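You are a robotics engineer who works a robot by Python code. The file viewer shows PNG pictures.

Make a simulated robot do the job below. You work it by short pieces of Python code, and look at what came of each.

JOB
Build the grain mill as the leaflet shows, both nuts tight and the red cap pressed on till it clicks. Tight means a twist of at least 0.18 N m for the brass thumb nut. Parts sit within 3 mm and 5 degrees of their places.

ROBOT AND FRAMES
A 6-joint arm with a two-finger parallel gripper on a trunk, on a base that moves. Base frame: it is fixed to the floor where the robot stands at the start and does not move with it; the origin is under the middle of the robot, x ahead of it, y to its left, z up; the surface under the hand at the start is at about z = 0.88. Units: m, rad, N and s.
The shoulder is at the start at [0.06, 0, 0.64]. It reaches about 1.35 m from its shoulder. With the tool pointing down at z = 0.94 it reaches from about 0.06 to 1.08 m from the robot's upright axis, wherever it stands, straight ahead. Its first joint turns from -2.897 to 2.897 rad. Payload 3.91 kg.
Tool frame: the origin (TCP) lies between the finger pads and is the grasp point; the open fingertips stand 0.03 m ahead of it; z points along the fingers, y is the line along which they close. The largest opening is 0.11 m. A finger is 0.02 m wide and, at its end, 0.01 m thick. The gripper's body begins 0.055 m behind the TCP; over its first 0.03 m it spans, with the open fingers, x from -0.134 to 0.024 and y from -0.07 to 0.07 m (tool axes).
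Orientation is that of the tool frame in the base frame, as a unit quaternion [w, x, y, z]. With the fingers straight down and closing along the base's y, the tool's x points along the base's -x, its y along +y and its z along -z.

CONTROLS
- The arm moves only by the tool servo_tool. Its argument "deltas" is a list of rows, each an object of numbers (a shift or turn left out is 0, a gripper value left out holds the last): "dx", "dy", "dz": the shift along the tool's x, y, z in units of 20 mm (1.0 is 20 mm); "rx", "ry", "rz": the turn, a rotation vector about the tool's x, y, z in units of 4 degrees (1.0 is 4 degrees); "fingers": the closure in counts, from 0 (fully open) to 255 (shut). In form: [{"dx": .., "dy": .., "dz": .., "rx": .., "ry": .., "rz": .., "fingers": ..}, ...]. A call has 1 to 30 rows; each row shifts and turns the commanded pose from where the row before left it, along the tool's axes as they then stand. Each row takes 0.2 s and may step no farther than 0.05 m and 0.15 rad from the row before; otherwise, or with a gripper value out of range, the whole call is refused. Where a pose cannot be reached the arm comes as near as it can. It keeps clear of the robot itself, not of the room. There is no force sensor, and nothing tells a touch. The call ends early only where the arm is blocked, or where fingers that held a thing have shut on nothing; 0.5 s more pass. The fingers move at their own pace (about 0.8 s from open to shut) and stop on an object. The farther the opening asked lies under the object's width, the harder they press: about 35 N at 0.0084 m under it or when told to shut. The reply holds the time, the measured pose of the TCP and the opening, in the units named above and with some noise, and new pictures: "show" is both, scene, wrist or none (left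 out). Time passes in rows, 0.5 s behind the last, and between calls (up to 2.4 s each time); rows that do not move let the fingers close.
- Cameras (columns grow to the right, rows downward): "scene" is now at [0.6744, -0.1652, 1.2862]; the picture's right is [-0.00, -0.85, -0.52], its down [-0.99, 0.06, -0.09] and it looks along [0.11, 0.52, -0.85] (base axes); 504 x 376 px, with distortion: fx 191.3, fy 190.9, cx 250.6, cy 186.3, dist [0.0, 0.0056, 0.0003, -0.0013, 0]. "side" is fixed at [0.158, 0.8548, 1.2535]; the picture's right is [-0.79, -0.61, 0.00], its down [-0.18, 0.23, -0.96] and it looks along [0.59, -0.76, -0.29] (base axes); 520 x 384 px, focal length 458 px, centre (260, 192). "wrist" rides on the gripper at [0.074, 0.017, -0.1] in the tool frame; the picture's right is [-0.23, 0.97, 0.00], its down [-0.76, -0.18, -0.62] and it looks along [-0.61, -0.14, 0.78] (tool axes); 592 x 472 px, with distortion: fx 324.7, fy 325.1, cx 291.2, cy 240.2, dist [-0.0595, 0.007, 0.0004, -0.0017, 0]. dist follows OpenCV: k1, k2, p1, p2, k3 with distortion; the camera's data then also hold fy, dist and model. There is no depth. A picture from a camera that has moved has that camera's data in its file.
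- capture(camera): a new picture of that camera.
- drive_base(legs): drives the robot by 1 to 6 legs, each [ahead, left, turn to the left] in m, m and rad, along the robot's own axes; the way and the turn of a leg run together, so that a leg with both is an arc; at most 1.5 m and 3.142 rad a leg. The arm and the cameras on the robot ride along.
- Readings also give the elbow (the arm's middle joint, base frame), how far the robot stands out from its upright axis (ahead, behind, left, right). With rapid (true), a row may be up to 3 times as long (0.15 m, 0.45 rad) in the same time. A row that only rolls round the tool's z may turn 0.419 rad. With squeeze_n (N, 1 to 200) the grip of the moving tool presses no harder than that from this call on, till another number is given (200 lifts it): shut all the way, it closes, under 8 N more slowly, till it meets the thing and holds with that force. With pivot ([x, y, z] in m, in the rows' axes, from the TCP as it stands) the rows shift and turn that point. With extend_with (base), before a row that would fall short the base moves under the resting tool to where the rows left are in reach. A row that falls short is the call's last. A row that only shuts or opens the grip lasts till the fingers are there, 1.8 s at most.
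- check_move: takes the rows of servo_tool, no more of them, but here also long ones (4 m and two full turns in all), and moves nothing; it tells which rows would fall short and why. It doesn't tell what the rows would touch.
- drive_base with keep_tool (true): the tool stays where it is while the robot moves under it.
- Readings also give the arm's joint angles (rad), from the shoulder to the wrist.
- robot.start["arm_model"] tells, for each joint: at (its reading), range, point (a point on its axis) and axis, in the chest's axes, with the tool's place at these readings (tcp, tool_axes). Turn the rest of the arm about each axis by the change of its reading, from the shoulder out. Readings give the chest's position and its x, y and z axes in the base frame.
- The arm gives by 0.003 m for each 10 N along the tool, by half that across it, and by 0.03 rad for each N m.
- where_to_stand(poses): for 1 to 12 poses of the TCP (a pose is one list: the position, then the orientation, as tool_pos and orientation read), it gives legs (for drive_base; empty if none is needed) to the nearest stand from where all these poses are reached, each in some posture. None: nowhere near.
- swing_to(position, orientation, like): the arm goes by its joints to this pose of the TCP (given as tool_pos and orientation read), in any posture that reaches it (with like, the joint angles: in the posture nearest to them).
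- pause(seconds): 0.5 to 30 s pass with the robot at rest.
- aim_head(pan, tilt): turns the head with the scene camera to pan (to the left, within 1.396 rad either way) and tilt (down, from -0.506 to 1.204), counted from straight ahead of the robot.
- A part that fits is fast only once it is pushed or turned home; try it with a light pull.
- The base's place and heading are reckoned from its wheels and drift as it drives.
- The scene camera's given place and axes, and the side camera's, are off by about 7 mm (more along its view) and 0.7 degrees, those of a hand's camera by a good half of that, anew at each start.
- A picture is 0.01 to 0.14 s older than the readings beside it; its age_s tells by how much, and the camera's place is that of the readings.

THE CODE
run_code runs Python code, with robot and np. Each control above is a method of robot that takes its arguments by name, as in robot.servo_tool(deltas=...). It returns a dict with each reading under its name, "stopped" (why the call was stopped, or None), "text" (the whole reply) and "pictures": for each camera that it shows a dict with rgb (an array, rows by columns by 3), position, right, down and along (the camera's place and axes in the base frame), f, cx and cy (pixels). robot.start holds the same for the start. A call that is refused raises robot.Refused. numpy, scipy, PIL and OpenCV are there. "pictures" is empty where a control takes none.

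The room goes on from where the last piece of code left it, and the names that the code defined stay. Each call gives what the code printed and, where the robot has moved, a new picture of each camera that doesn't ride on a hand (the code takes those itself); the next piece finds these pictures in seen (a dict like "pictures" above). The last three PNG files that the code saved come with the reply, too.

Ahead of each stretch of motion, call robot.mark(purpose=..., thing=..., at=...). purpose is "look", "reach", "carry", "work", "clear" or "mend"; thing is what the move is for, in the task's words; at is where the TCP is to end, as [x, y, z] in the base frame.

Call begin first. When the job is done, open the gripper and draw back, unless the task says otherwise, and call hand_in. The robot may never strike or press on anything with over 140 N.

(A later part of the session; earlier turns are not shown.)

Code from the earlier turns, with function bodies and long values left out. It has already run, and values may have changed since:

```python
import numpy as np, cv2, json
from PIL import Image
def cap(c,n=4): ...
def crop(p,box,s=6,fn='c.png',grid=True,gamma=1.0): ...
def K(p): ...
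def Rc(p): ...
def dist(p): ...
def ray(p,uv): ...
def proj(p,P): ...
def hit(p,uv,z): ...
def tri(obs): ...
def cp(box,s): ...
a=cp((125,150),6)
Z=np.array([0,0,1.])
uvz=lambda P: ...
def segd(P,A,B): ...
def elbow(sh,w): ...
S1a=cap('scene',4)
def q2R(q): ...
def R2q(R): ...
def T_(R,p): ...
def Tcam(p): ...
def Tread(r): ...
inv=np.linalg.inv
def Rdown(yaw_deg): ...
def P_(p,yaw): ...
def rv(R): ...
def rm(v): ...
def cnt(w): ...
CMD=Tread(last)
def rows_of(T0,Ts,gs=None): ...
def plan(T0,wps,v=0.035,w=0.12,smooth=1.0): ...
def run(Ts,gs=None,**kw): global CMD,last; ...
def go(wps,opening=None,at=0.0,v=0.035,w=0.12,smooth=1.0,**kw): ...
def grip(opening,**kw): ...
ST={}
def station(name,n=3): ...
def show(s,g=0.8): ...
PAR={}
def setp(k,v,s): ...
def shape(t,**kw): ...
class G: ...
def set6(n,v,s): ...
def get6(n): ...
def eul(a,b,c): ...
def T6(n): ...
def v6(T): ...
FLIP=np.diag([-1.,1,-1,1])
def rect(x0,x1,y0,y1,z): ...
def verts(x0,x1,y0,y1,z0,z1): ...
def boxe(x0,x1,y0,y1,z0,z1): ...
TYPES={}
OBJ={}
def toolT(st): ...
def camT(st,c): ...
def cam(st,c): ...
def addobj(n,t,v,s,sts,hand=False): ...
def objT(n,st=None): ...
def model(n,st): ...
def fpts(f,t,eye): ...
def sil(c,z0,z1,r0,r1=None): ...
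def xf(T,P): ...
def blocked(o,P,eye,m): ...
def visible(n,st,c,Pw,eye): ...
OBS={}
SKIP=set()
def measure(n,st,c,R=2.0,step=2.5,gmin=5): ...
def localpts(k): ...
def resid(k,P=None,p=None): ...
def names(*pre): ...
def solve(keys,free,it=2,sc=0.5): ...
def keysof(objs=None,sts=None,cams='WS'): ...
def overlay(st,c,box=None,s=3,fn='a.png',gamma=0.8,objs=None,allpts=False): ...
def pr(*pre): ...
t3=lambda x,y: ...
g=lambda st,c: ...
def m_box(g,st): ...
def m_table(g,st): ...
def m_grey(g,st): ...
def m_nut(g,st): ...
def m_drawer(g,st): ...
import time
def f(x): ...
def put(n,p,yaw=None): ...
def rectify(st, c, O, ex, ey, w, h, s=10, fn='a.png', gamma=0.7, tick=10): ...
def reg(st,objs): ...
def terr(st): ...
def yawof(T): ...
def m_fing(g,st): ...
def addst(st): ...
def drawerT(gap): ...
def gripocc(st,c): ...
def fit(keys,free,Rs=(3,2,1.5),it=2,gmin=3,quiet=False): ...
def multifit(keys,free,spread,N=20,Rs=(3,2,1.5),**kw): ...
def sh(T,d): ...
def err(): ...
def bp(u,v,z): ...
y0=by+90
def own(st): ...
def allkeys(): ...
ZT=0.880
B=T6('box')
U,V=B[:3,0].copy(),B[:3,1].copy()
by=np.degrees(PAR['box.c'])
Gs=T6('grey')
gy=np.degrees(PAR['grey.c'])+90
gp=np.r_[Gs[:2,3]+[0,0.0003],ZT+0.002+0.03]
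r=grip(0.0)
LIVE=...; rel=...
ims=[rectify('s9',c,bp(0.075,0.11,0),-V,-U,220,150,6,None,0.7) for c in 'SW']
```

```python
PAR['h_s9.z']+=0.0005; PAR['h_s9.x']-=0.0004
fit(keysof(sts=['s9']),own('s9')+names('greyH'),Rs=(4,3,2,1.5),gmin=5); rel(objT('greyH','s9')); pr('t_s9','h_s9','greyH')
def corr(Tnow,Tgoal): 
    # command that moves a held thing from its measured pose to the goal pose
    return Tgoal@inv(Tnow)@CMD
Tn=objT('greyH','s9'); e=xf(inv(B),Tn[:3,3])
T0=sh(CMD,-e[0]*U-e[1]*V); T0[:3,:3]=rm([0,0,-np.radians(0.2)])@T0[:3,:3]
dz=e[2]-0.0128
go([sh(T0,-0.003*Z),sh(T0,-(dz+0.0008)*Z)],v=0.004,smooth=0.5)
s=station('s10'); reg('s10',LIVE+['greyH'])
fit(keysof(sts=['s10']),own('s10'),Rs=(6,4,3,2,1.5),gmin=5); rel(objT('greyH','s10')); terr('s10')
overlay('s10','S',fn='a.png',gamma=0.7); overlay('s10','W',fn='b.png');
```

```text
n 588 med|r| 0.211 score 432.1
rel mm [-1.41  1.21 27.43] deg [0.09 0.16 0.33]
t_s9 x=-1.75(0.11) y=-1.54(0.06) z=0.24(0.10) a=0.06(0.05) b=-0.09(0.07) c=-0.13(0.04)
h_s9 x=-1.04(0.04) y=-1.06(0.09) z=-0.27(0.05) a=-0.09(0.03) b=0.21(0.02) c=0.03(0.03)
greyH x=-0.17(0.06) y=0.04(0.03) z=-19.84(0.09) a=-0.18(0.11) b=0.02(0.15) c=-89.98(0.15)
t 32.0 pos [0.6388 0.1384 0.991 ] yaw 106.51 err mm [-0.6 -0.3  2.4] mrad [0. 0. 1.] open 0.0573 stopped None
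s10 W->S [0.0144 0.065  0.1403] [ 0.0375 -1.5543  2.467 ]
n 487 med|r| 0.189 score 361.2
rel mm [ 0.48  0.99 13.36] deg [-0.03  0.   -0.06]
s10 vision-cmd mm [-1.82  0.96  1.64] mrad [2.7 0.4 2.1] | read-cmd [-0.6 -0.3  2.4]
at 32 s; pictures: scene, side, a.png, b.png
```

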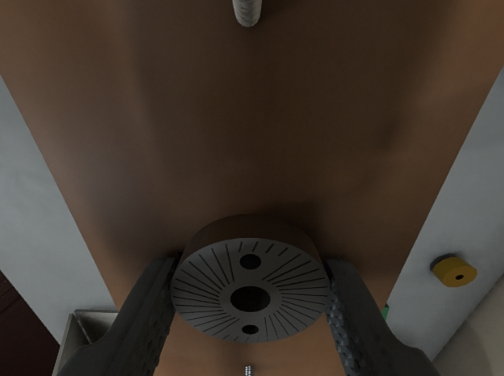

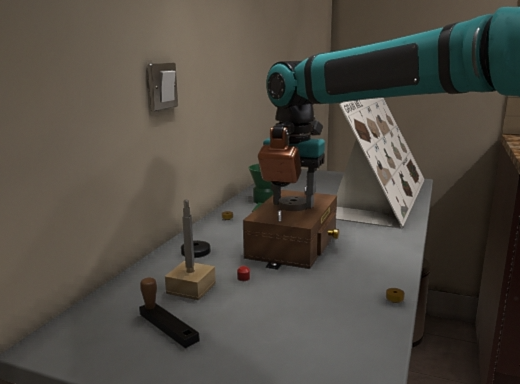

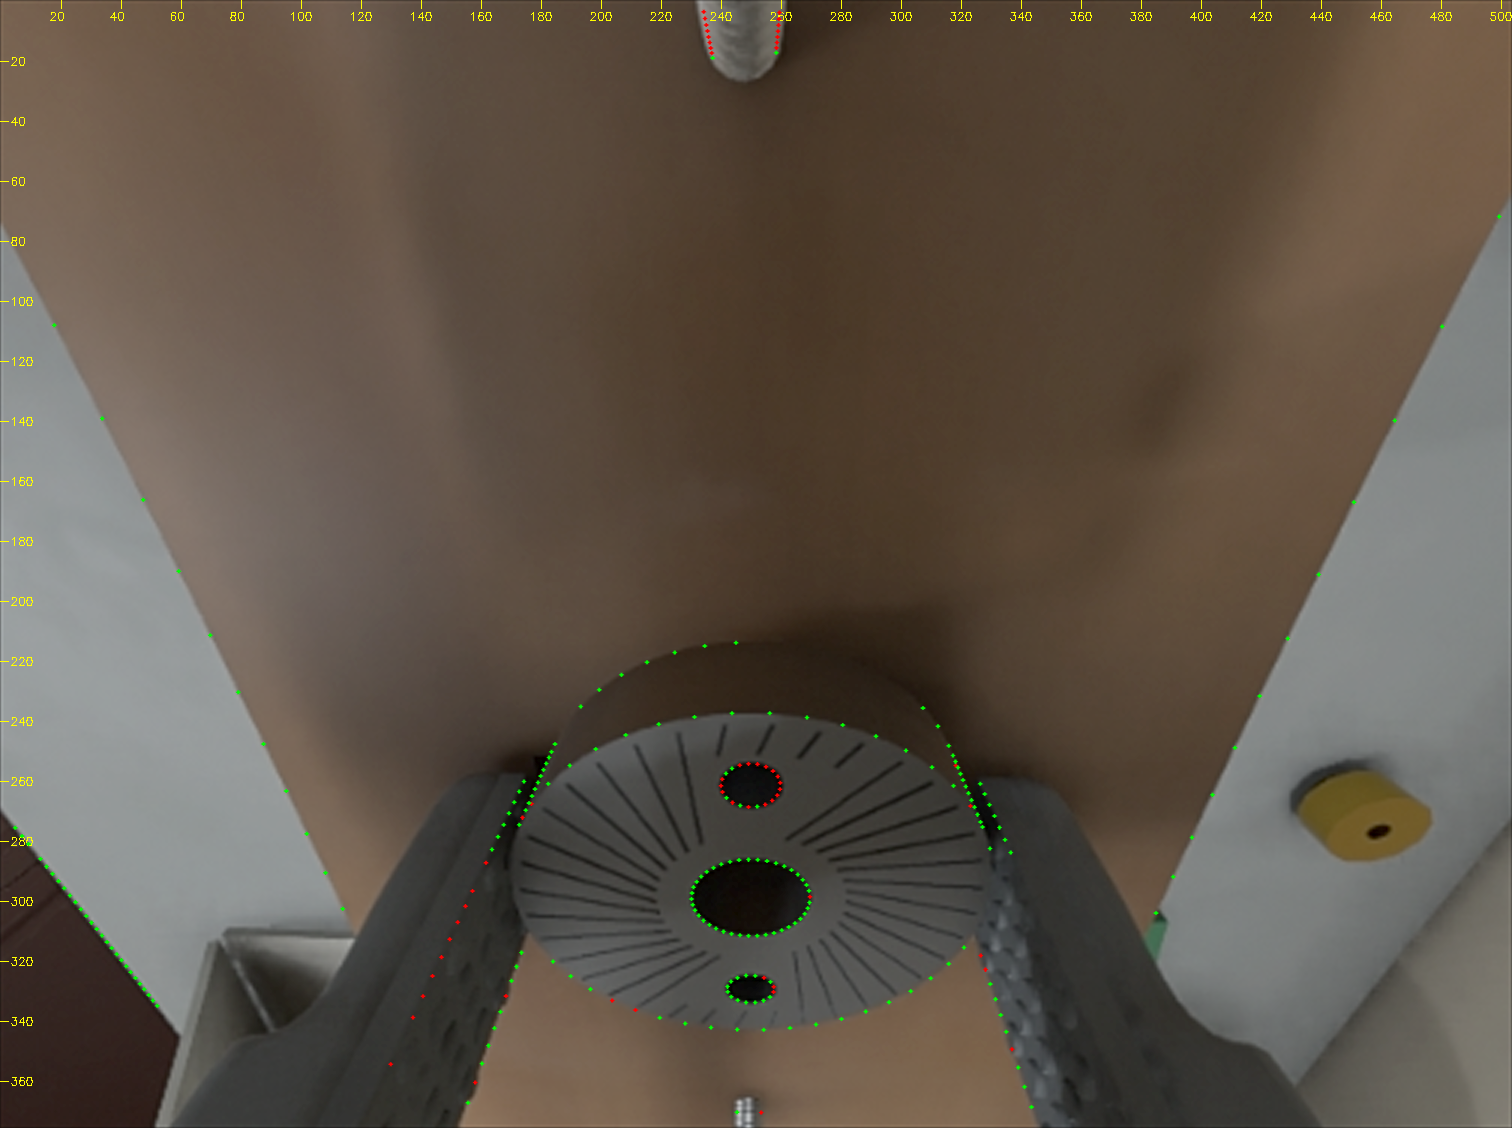

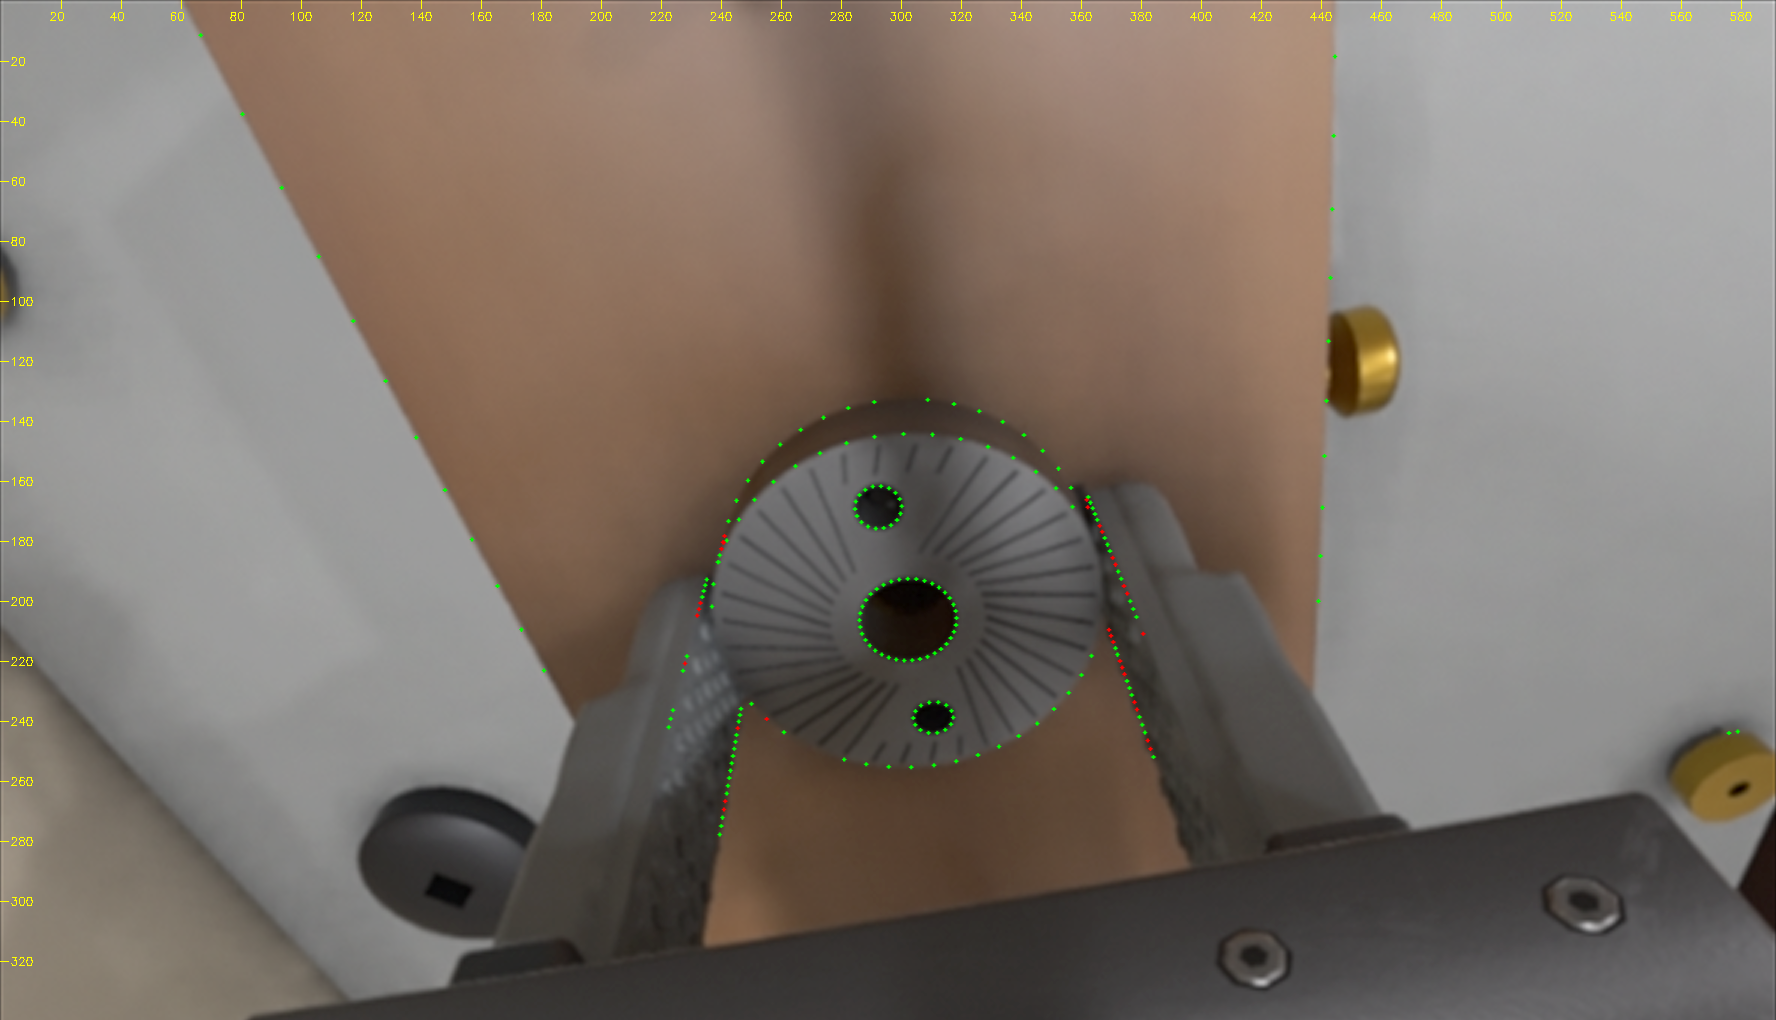

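```python
C=lambda st,c:cam(st,c)
def T3(*o):
    X,e=tri([(C(st,c),uv) for st,c,uv in o]); print(np.round(X,4),'box',np.round(1000*xf(inv(B),X),1),np.round(e*1000,1)); return X
print('shaft base'); sb=T3(('s1','D',a(393,727)),('s2','W',t3(1305,768)),('s3','W',t3(605,893)),('s1','W',t3(1653,371)))
print('blk corners'); 
c1=T3(('s1','D',a(541,699)),('s2','W',t3(1248,717)),('s1','W',t3(1577,343)),('s1','S',t3(182,167)))
c2=T3(('s1','D',a(436,796)),('s3','W',t3(705,872)),('s1','W',t3(1716,278)),('s1','S',t3(83,203)),('s8','W',t3(171,748)))
c3=T3(('s2','W',t3(1230,820)),('s1','W',t3(1592,454)),('s1','S',t3(80,10)))
print('cap top'); ct=T3(('s8','W',t3(212,255)),('s3','S',t3(1290,188)),('s1','D',a(711,707)))
print('black'); bk=T3(('s9','W',t3(452,855)),('s2','W',t3(1009,860)),('s3','W',t3(254,837)),('s1','D',a(425,565)))
print('nut2'); n2=T3(('s9','S',t3(1339,798)),('s1','W',t3(1077,745)),('s2','W',t3(652,910)),('s1','D',a(615,379)))
print('crank hole'); ch=T3(('s4','W',t3(183,703)),('s2','W',t3(1623,595)),('s3','W',t3(966,871)),('s1','D',a(373,1094)),('s1','S',t3(26,332)))
print('hopper bush'); hb=T3(('s1','W',t3(812,899)),('s1','D',a(846,103)))
d=sb-C('s1','D')['position']; d[2]=0; d/=np.linalg.norm(d); ex=np.cross(d,Z)
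im1=rectify('s1','D',np.r_[sb[:2],1.04]-0.04*ex,ex,-Z,80,165,8,None,0.6)
d=hb-C('s1','D')['position']; d[2]=0; d/=np.linalg.norm(d); ex=np.cross(d,Z)
im2=rectify('s1','D',np.r_[hb[:2],1.04]-0.06*ex,ex,-Z,120,165,8,None,0.6)
Image.fromarray(np.hstack([im1,im2])).save('a.png')
def top(st,c,P,half,s=10,g=0.6): return rectify(st,c,np.array(P)+half/1000*(U+V),-V,-U,2*half,2*half,s,None,g)
Image.fromarray(np.vstack([np.hstack([top(st,c,bk,30,8,0.5) for st,c in [('s9','W'),('s10','W'),('s3','W')]]),np.hstack([top(st,c,sb,30,8,0.8) for st,c in [('s1','W'),('s1','S'),('s3','W')]])])).save('b.png')
crop(S1a,(185,175,265,255),14,'c.png',gamma=0.7);
```

```text
shaft base
[0.6645 0.3971 0.9119] box [100.  240.  -45.2] [1.1 0.6 0.9 0.7]
blk corners
[0.6436 0.3595 0.9108] box [ 69.3 210.  -46.2] [0.1 0.7 0.9 0.5]
[0.6269 0.4169 0.9113] box [ 69.7 269.8 -45.8] [0.6 0.3 0.6 0.6 0.5]
[0.7011 0.3765 0.9122] box [129.2 209.8 -44.8] [0.2 0.4 0.2]
cap top
[0.6176 0.3183 0.8993] box [ 32.6 178.  -57.8] [0.9 1.3 0.7]
black
[0.7632 0.2894 0.8963] box [163.8 108.6 -60.8] [0.8 0.6 0.3 0.4]
nut2
[0.8387 0.1152 0.8945] box [186.2 -79.9 -62.6] [1.1 0.3 0.3 0.7]
crank hole
[0.5618 0.5011 0.8935] box [ 31.5 369.1 -63.5] [0.6 0.2 0.1 0.3 0.2]
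hopper bush
[ 0.851  -0.0501  0.9698] box [ 150.6 -241.9   12.7] [0.1 0.1]
at 32 s; pictures: a.png, b.png, c.png
```

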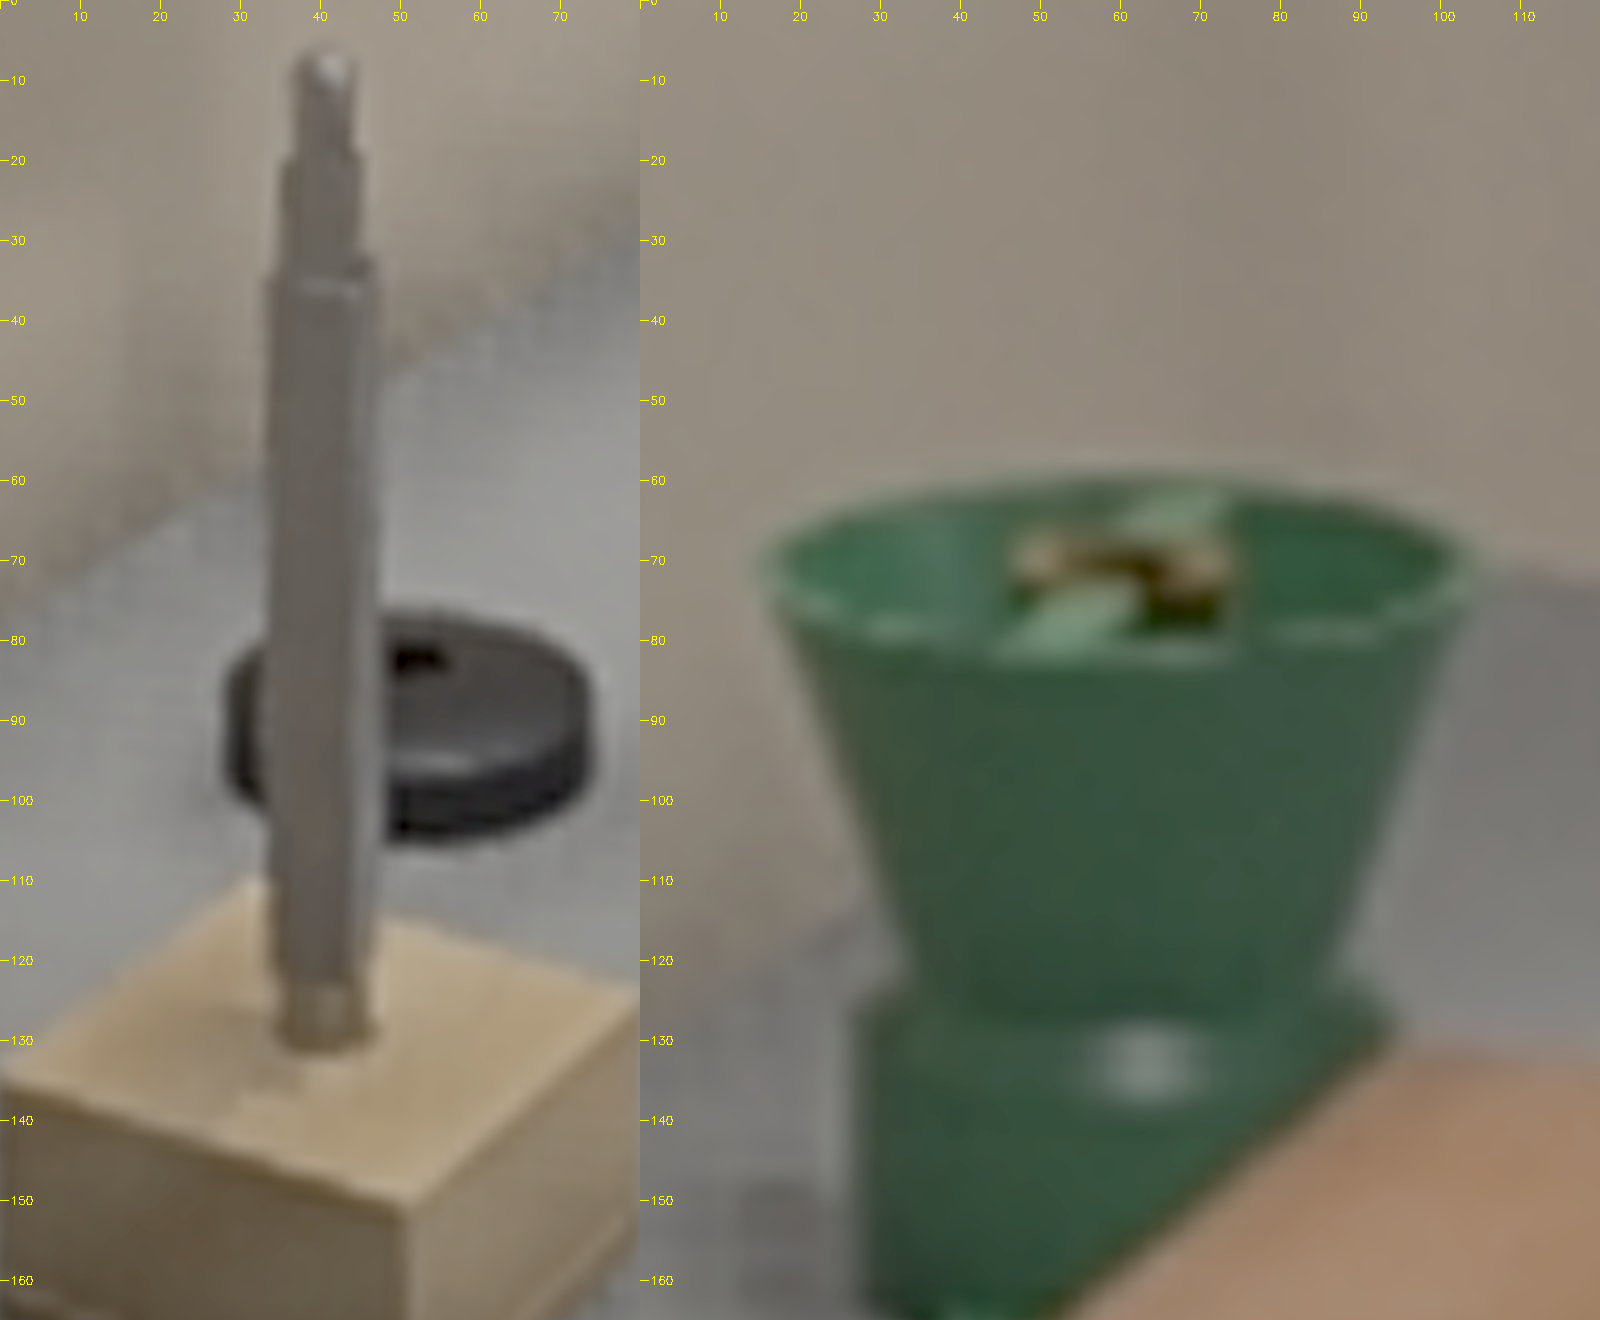

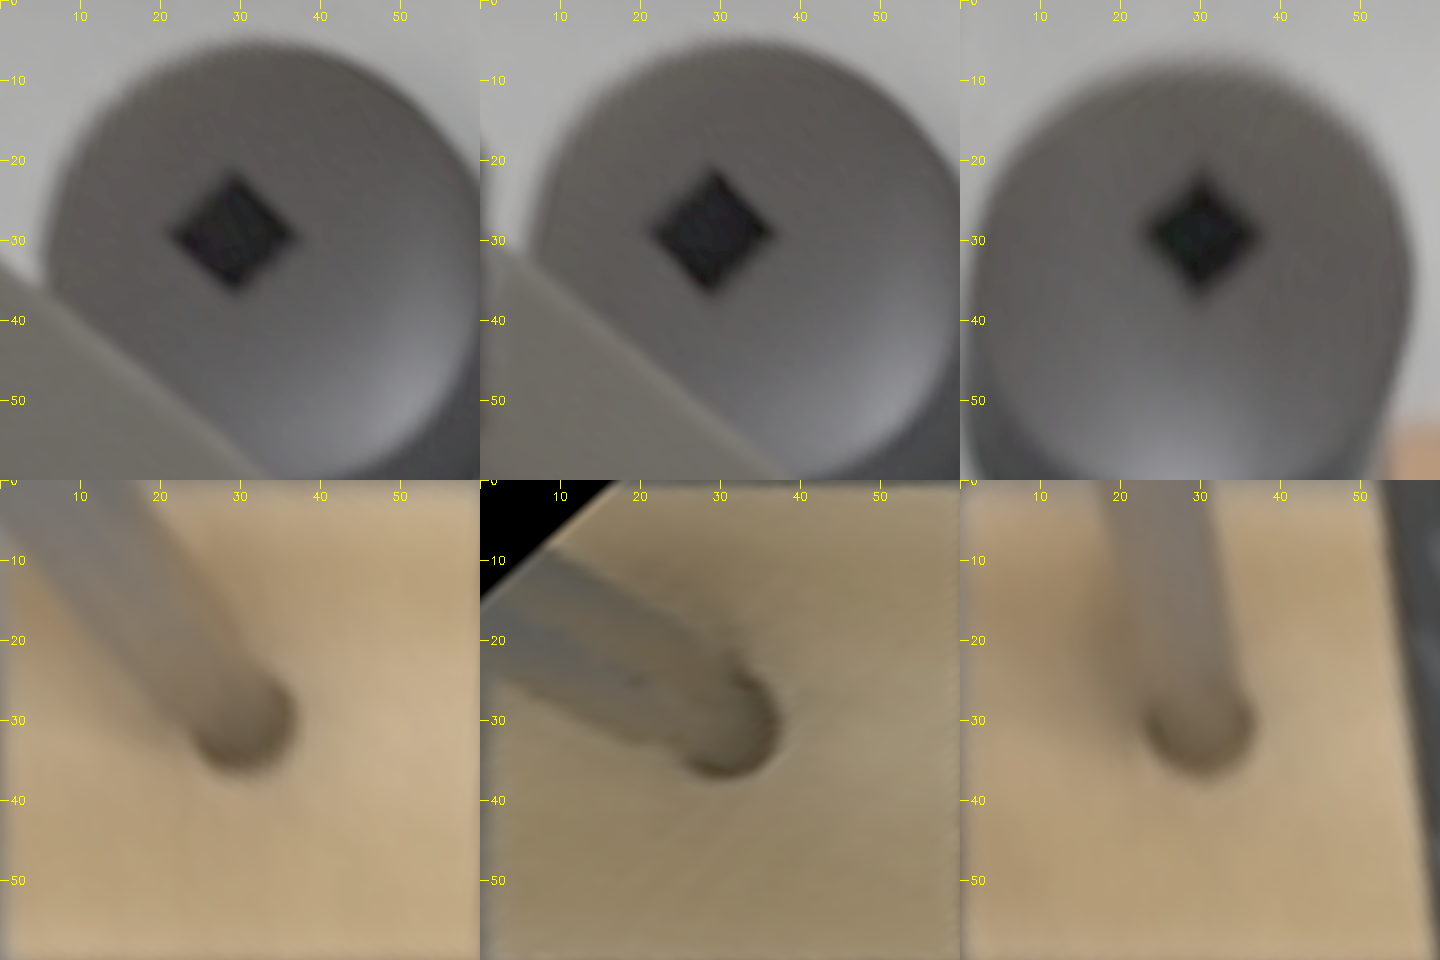

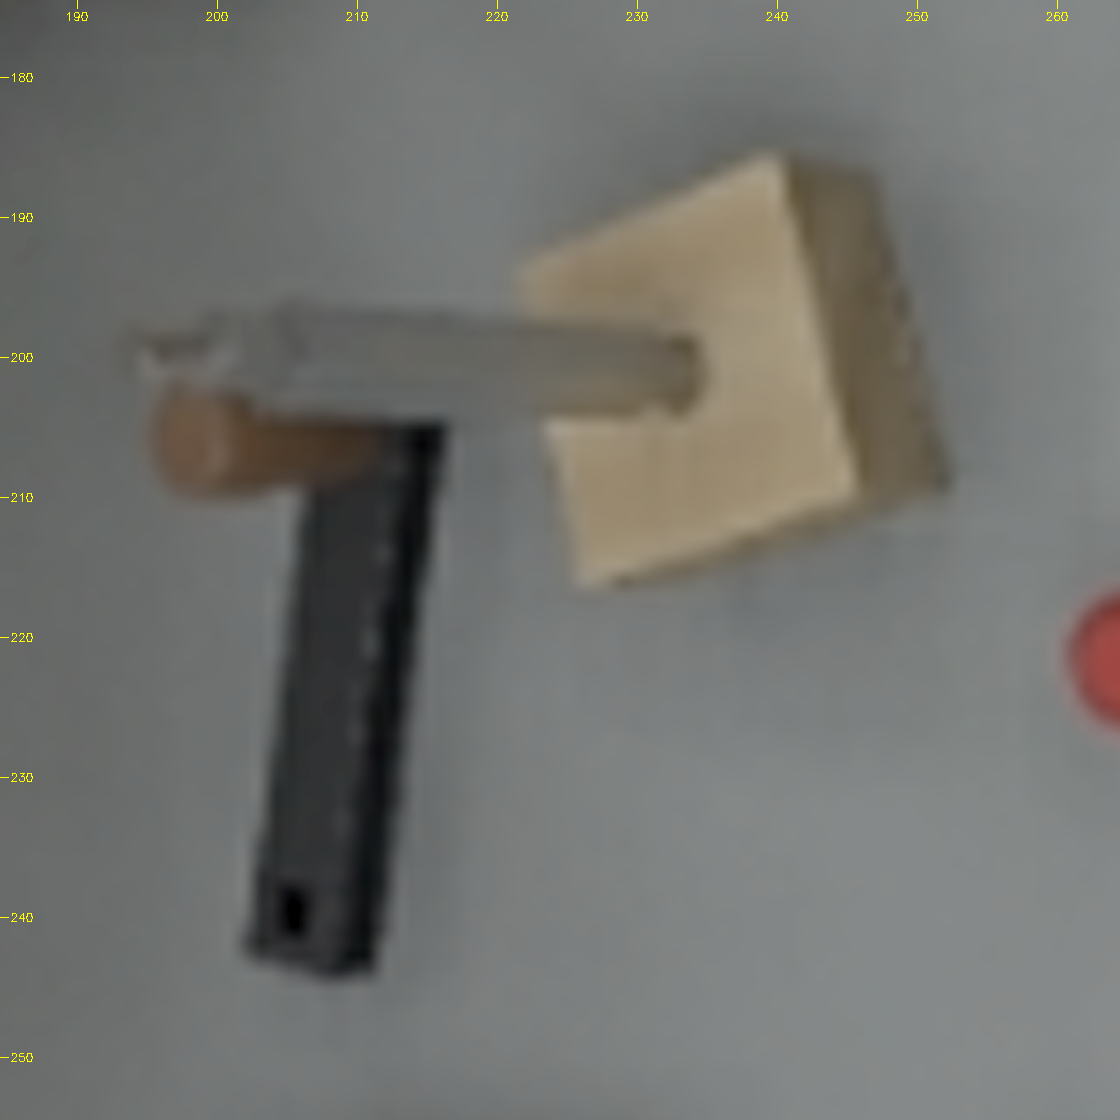

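```python
O2=np.zeros(2)
def m_block(g,st): return boxe(-g.a,g.a,-g.a,g.a,-g.h,0),[('B',(-g.a,-g.a,-g.h),(g.a,g.a,0))]
shape('block',a=30,h=31); TYPES['block']=m_block
def m_cap(g,st): return [('C',(0,0,0),g.r),('C',(0,0,-g.h1),g.R),('C',(0,0,-g.h),g.R)]+sil((0,0),-g.h,-g.h1,g.R),[('Y',O2,-g.h,-g.h1,g.R),('Y',O2,-g.h1,0,g.r)]
shape('cap',r=(7,1),R=(10.3,1),h1=(3,1),h=(19,1)); TYPES['cap']=m_cap
def m_black(g,st): return rect(-g.a,g.a,-g.a,g.a,0)+[('C',(0,0,-g.h1),g.R),('C',(0,0,-g.h),g.R)]+sil((0,0),-g.h,-g.h1,g.R),[('Y',O2,-g.h,-g.h1,g.R),('Y',O2,-g.h1,-0.0005,0.009)]
shape('black',a=(5.8,.5),R=(28,1),h1=(5,1.5),h=(16,1)); TYPES['black']=m_black
def m_shaft(g,st):
    # origin at the shoulder of the main square
    F=verts(-g.a,g.a,-g.a,g.a,-g.L,-g.L/2)+verts(-g.a,g.a,-g.a,g.a,-g.L/2,0)+rect(-g.a,g.a,-g.a,g.a,0)+verts(-g.b,g.b,-g.b,g.b,0,g.h1)+rect(-g.b,g.b,-g.b,g.b,g.h1)+sil((0,0),g.h1,g.h2-0.002,g.r)+sil((0,0),-g.L2,-g.L,g.R)
    return F,[('B',(-g.a,-g.a,-g.L),(g.a,g.a,0)),('B',(-g.b,-g.b,0),(g.b,g.b,g.h1)),('Y',O2,g.h1,g.h2,g.r),('Y',O2,-g.L2,-g.L,g.R)]
shape('shaft',a=(5.2,.5),b=(4,.5),L=(86,.5),L2=(120,.5),h1=(14,1),h2=(28,.5),r=(3.7,.5),R=(5.3,.5)); TYPES['shaft']=m_shaft
def m_crank(g,st):
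    # origin at the top of the square hole, x toward the knob
    return boxe(-g.e,g.L,-g.w,g.w,-g.h,0)+rect(-g.a,g.a,-g.a,g.a,0)+sil((g.k,0),0.002,0.028,g.r0,g.r1),[('B',(-g.e,-g.w,-g.h),(g.L,g.w,0)),('Y',np.array([g.k,0]),0,0.02,0.0065),('Y',np.array([g.k,0]),0.025,0.042,0.0095)]
shape('crank',e=(11,2),L=(100,4),w=(10.5,1),h=(12,1),a=(4.6,.5),k=(90,4),r0=(7,1),r1=(11,1)); TYPES['crank']=m_crank
def m_hopper(g,st):
    # origin at the bottom centre, ears along y
    F=[('C',(0,0,g.H),g.Ro),('C',(0,0,g.H),g.Ri),('C',(0,0,g.Hb),g.bo),('C',(0,0,g.Hb),g.bi),('C',(0,0,0),g.Rb)]+sil((0,0),0.004,g.h1,g.Rb)+sil((0,0),g.h2+0.004,g.H-0.002,g.Rn,g.Rt)
    O=[('Y',O2,0,g.h1,g.Rb)]
    for s in (1,-1):
        F+=[('C',(0,s*g.d,g.te),g.rh),('L',(-g.w,s*g.L,g.te),(g.w,s*g.L,g.te)),('L',(-g.w,s*g.L,0),(g.w,s*g.L,0))]+[('L',(e*g.w,s*0.036,z),(e*g.w,s*g.L,z)) for e in (1,-1) for z in (0,g.te)]
    O.append(('B',(-g.w,-g.L,0),(g.w,g.L,g.te)))
    zs=np.linspace(g.h2,g.H-0.004,10)
    for z0,z1 in zip(zs,zs[1:]): O.append(('Y',O2,z0,z1,g.Rn+(g.Rt-g.Rn)*(z0-g.h2-0.004)/(g.H-0.006-g.h2)-0.0005))
    return F,O
shape('hopper',H=(90,1.5),Ro=(45,1),Ri=(42,1),Hb=(89,2),bo=(13,1),bi=(8,1),Rb=(34,1),h1=(28,1),h2=(38,.1),Rn=(27,2),Rt=(44,2),d=(85.1,0.3),te=(4,1),rh=(3.5,1),w=(11,1),L=(97,2)); TYPES['hopper']=m_hopper
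print('ear holes'); e1=hit(C('s1','W'),t3(926,733),0.884); e2=hit(C('s1','W'),t3(720,852),0.884); print(e1,e2,np.linalg.norm(e1-e2),(e1+e2)/2)
hy=np.arctan2(*(e1-e2)[[1,0]])-np.pi/2
kb=T3(('s8','W',t3(125,888)),('s1','D',a(152,940))); cy_=np.arctan2(*(kb-ch)[[1,0]]); print(np.degrees(cy_),np.linalg.norm(kb-ch))
ALL=list(ST); F5=[0.003]*3+[0,0,0.05]
addobj('block','block',[*bp(0.0995,0.240,-0.046),0,0,np.radians(by)],F5,ALL)
addobj('cap','cap',[*ct,0,0,0],F5[:5]+[0],ALL)
addobj('black','black',[*bk,0,0,np.radians(by+45)],F5,ALL)
addobj('nut2','nut',[*n2,0,0,0],F5[:5]+[0],ALL)
addobj('shaft','shaft',[*sb[:2],1.005,0,0,np.radians(by)],[0.002]*3+[0.02,0.02,0.1],ALL)
addobj('crank','crank',[*ch,0,0,cy_],F5,ALL)
addobj('hopper','hopper',[*((e1+e2)/2)[:2],0.88,0,0,hy],[0.003,0.003,0.0005,0,0,0.05],ALL)
NEW=['block','cap','black','nut2','shaft','crank','hopper']; LIVE+=NEW
t0=time.time()
fit(keysof(NEW)+keysof(NEW,['s1'],'D'),names(*NEW,*[n+':' for n in NEW]),Rs=(4,3,2,1.5),gmin=4)
shape('box',sr=(2.8,0.3))
fit(allkeys(),list(PAR),Rs=(2.5,1.5,1.25),gmin=4); print(time.time()-t0)
pr('mW','mS','box','box:','nut1','nut:',*NEW,*[n+':' for n in NEW]); [terr(k) for k in ST]; B=T6('box'); rel(objT('greyH','s9')); rel(objT('greyH','s10'))
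overlay('s1','W',(210,60,592,330),5,fn='a.png'); overlay('s1','D',(125,150,325,360),7,fn='b.png'); overlay('s8','W',(0,0,250,340),4,fn='c.png');
```

```text
ear holes
[0.8165 0.0274 0.884 ] [ 0.8845 -0.1277  0.884 ] 0.16941007683967688 [ 0.8505 -0.0502  0.884 ]
[0.6533 0.4899 0.8952] box [116.  332.2 -61.9] [1.6 1.6]
-6.963791715507894 0.09219682630042388
n 2453 med|r| 0.193 score 1957.5
n 10718 med|r| 0.153 score 8461.3
10.8149254322052
mW x=-4.61(0.07) y=-0.28(0.19) z=-3.63(0.28) a=-0.01(0.05) b=-0.05(0.03) c=0.38(0.02)
mS x=0.41(0.24) y=-5.54(0.27) z=3.41(0.35) a=0.13(0.05) b=-0.28(0.05) c=-0.45(0.05)
box x=637.37(0.20) y=138.55(0.19) z=957.14(0.29) a=0.00(0.00) b=0.00(0.00) c=16.72(0.04)
box: hu=64.87(0.06) hv=104.70(0.10) h=77.04(0.12) zb=0.41(0.08) rb=8.57(0.03) ri=6.11(0.03) s0=-28.84(0.06) s1=-23.08(0.06) sw=9.85(0.06) ow=54.04(0.08) o0=-71.39(0.24) o1=-25.33(0.11) pd=19.07(0.11) ph=8.07(0.13) pr=1.99(0.06) sd=84.30(0.11) sh=19.73(0.18) sr=2.85(0.03)
nut1 x=382.66(0.21) y=231.99(0.21) z=894.80(0.32) a=0.00(0.00) b=0.00(0.00) c=0.00(0.00)
nut: R=13.60(0.04) rc=2.98(0.07) h=10.12(0.07)
block x=663.98(0.26) y=396.98(0.26) z=911.26(0.31) a=0.00(0.00) b=0.00(0.00) c=16.72(0.11)
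cap x=617.84(0.21) y=317.75(0.21) z=899.71(0.32) a=0.00(0.00) b=0.00(0.00) c=0.00(0.00)
black x=764.14(0.31) y=289.74(0.25) z=895.77(0.35) a=0.00(0.00) b=0.00(0.00) c=61.11(1.92)
nut2 x=838.86(0.41) y=115.39(0.29) z=894.40(0.35) a=0.00(0.00) b=0.00(0.00) c=0.00(0.00)
shaft x=664.04(0.33) y=396.83(0.35) z=1005.55(0.75) a=0.06(0.24) b=0.01(0.19) c=30.29(1.14)
crank x=562.04(0.30) y=501.33(0.32) z=893.17(0.32) a=0.00(0.00) b=0.00(0.00) c=-7.65(0.11)
hopper x=851.44(0.49) y=-50.04(0.41) z=880.30(0.35) a=0.00(0.00) b=0.00(0.00) c=24.13(0.10)
block: a=29.97(0.05) h=31.13(0.08)
cap: r=6.99(0.05) R=10.81(0.03) h1=4.22(0.11) h=19.90(0.14)
black: a=5.90(0.10) R=28.49(0.07) h1=4.37(0.14) h=15.96(0.17)
nut2: 
shaft: a=5.75(0.07) b=4.15(0.26) L=86.00(0.50) L2=120.00(0.50) h1=14.08(0.98) h2=28.00(0.50) r=3.78(0.32) R=6.12(0.24)
crank: e=11.95(0.17) L=104.23(0.24) w=11.78(0.08) h=12.72(0.12) a=4.62(0.11) k=91.61(0.22) r0=6.70(0.20) r1=11.08(0.15)
hopper: H=90.18(0.29) Ro=42.68(0.20) Ri=42.56(0.20) Hb=88.83(0.50) bo=13.87(0.47) bi=7.19(0.56) Rb=34.41(0.25) h1=28.00(1.00) h2=38.00(0.10) Rn=27.51(0.48) Rt=45.37(0.44) d=85.13(0.27) te=1.01(0.28) rh=1.59(0.37) w=14.17(0.14) L=101.50(0.30)
s1 vision-cmd mm [-0.06  0.21 -0.48] mrad [-0.1 -0.5 -1.2] | read-cmd [0. 0. 0.]
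s2 vision-cmd mm [-0.58  1.19 -0.19] mrad [-0.7 -4.9 -0.9] | read-cmd [-0.7  2.4  0.4]
s3 vision-cmd mm [-1.01  1.08 -0.04] mrad [-0.4  5.  -3.3] | read-cmd [-0.3  1.   0.7]
s4 vision-cmd mm [-0.04  1.53  0.67] mrad [-2.9 -0.3 -1.5] | read-cmd [1.8 1.7 0.3]
s5 vision-cmd mm [-0.36 -1.24  0.82] mrad [-0.2  3.2 -3. ] | read-cmd [ 0.8  0.2 -0.3]
s6 vision-cmd mm [-0.49 -0.87  0.44] mrad [ 0.7  0.2 -3.7] | read-cmd [-0.2 -0.   1.8]
s7 vision-cmd mm [-1.4  -1.27  0.76] mrad [-0.1  2.3 -2.8] | read-cmd [-1.3 -1.2  0.7]
s8 vision-cmd mm [-0.08 -0.36  0.51] mrad [-1.8  1.2 -0.3] | read-cmd [ 0.9 -1.2  0.7]
s9 vision-cmd mm [-1.65 -0.78  0.42] mrad [1.7 4.3 3.3] | read-cmd [-0.7 -1.7  0.3]
s10 vision-cmd mm [-1.51  0.02  1.87] mrad [0.3 2.  1.6] | read-cmd [-0.6 -0.3  2.4]
rel mm [-1.28  0.33 27.39] deg [0.23 0.19 0.18]
rel mm [ 0.53 -0.19 13.41] deg [ 0.11  0.09 -0.12]
at 32 s; pictures: a.png, b.png, c.png
```

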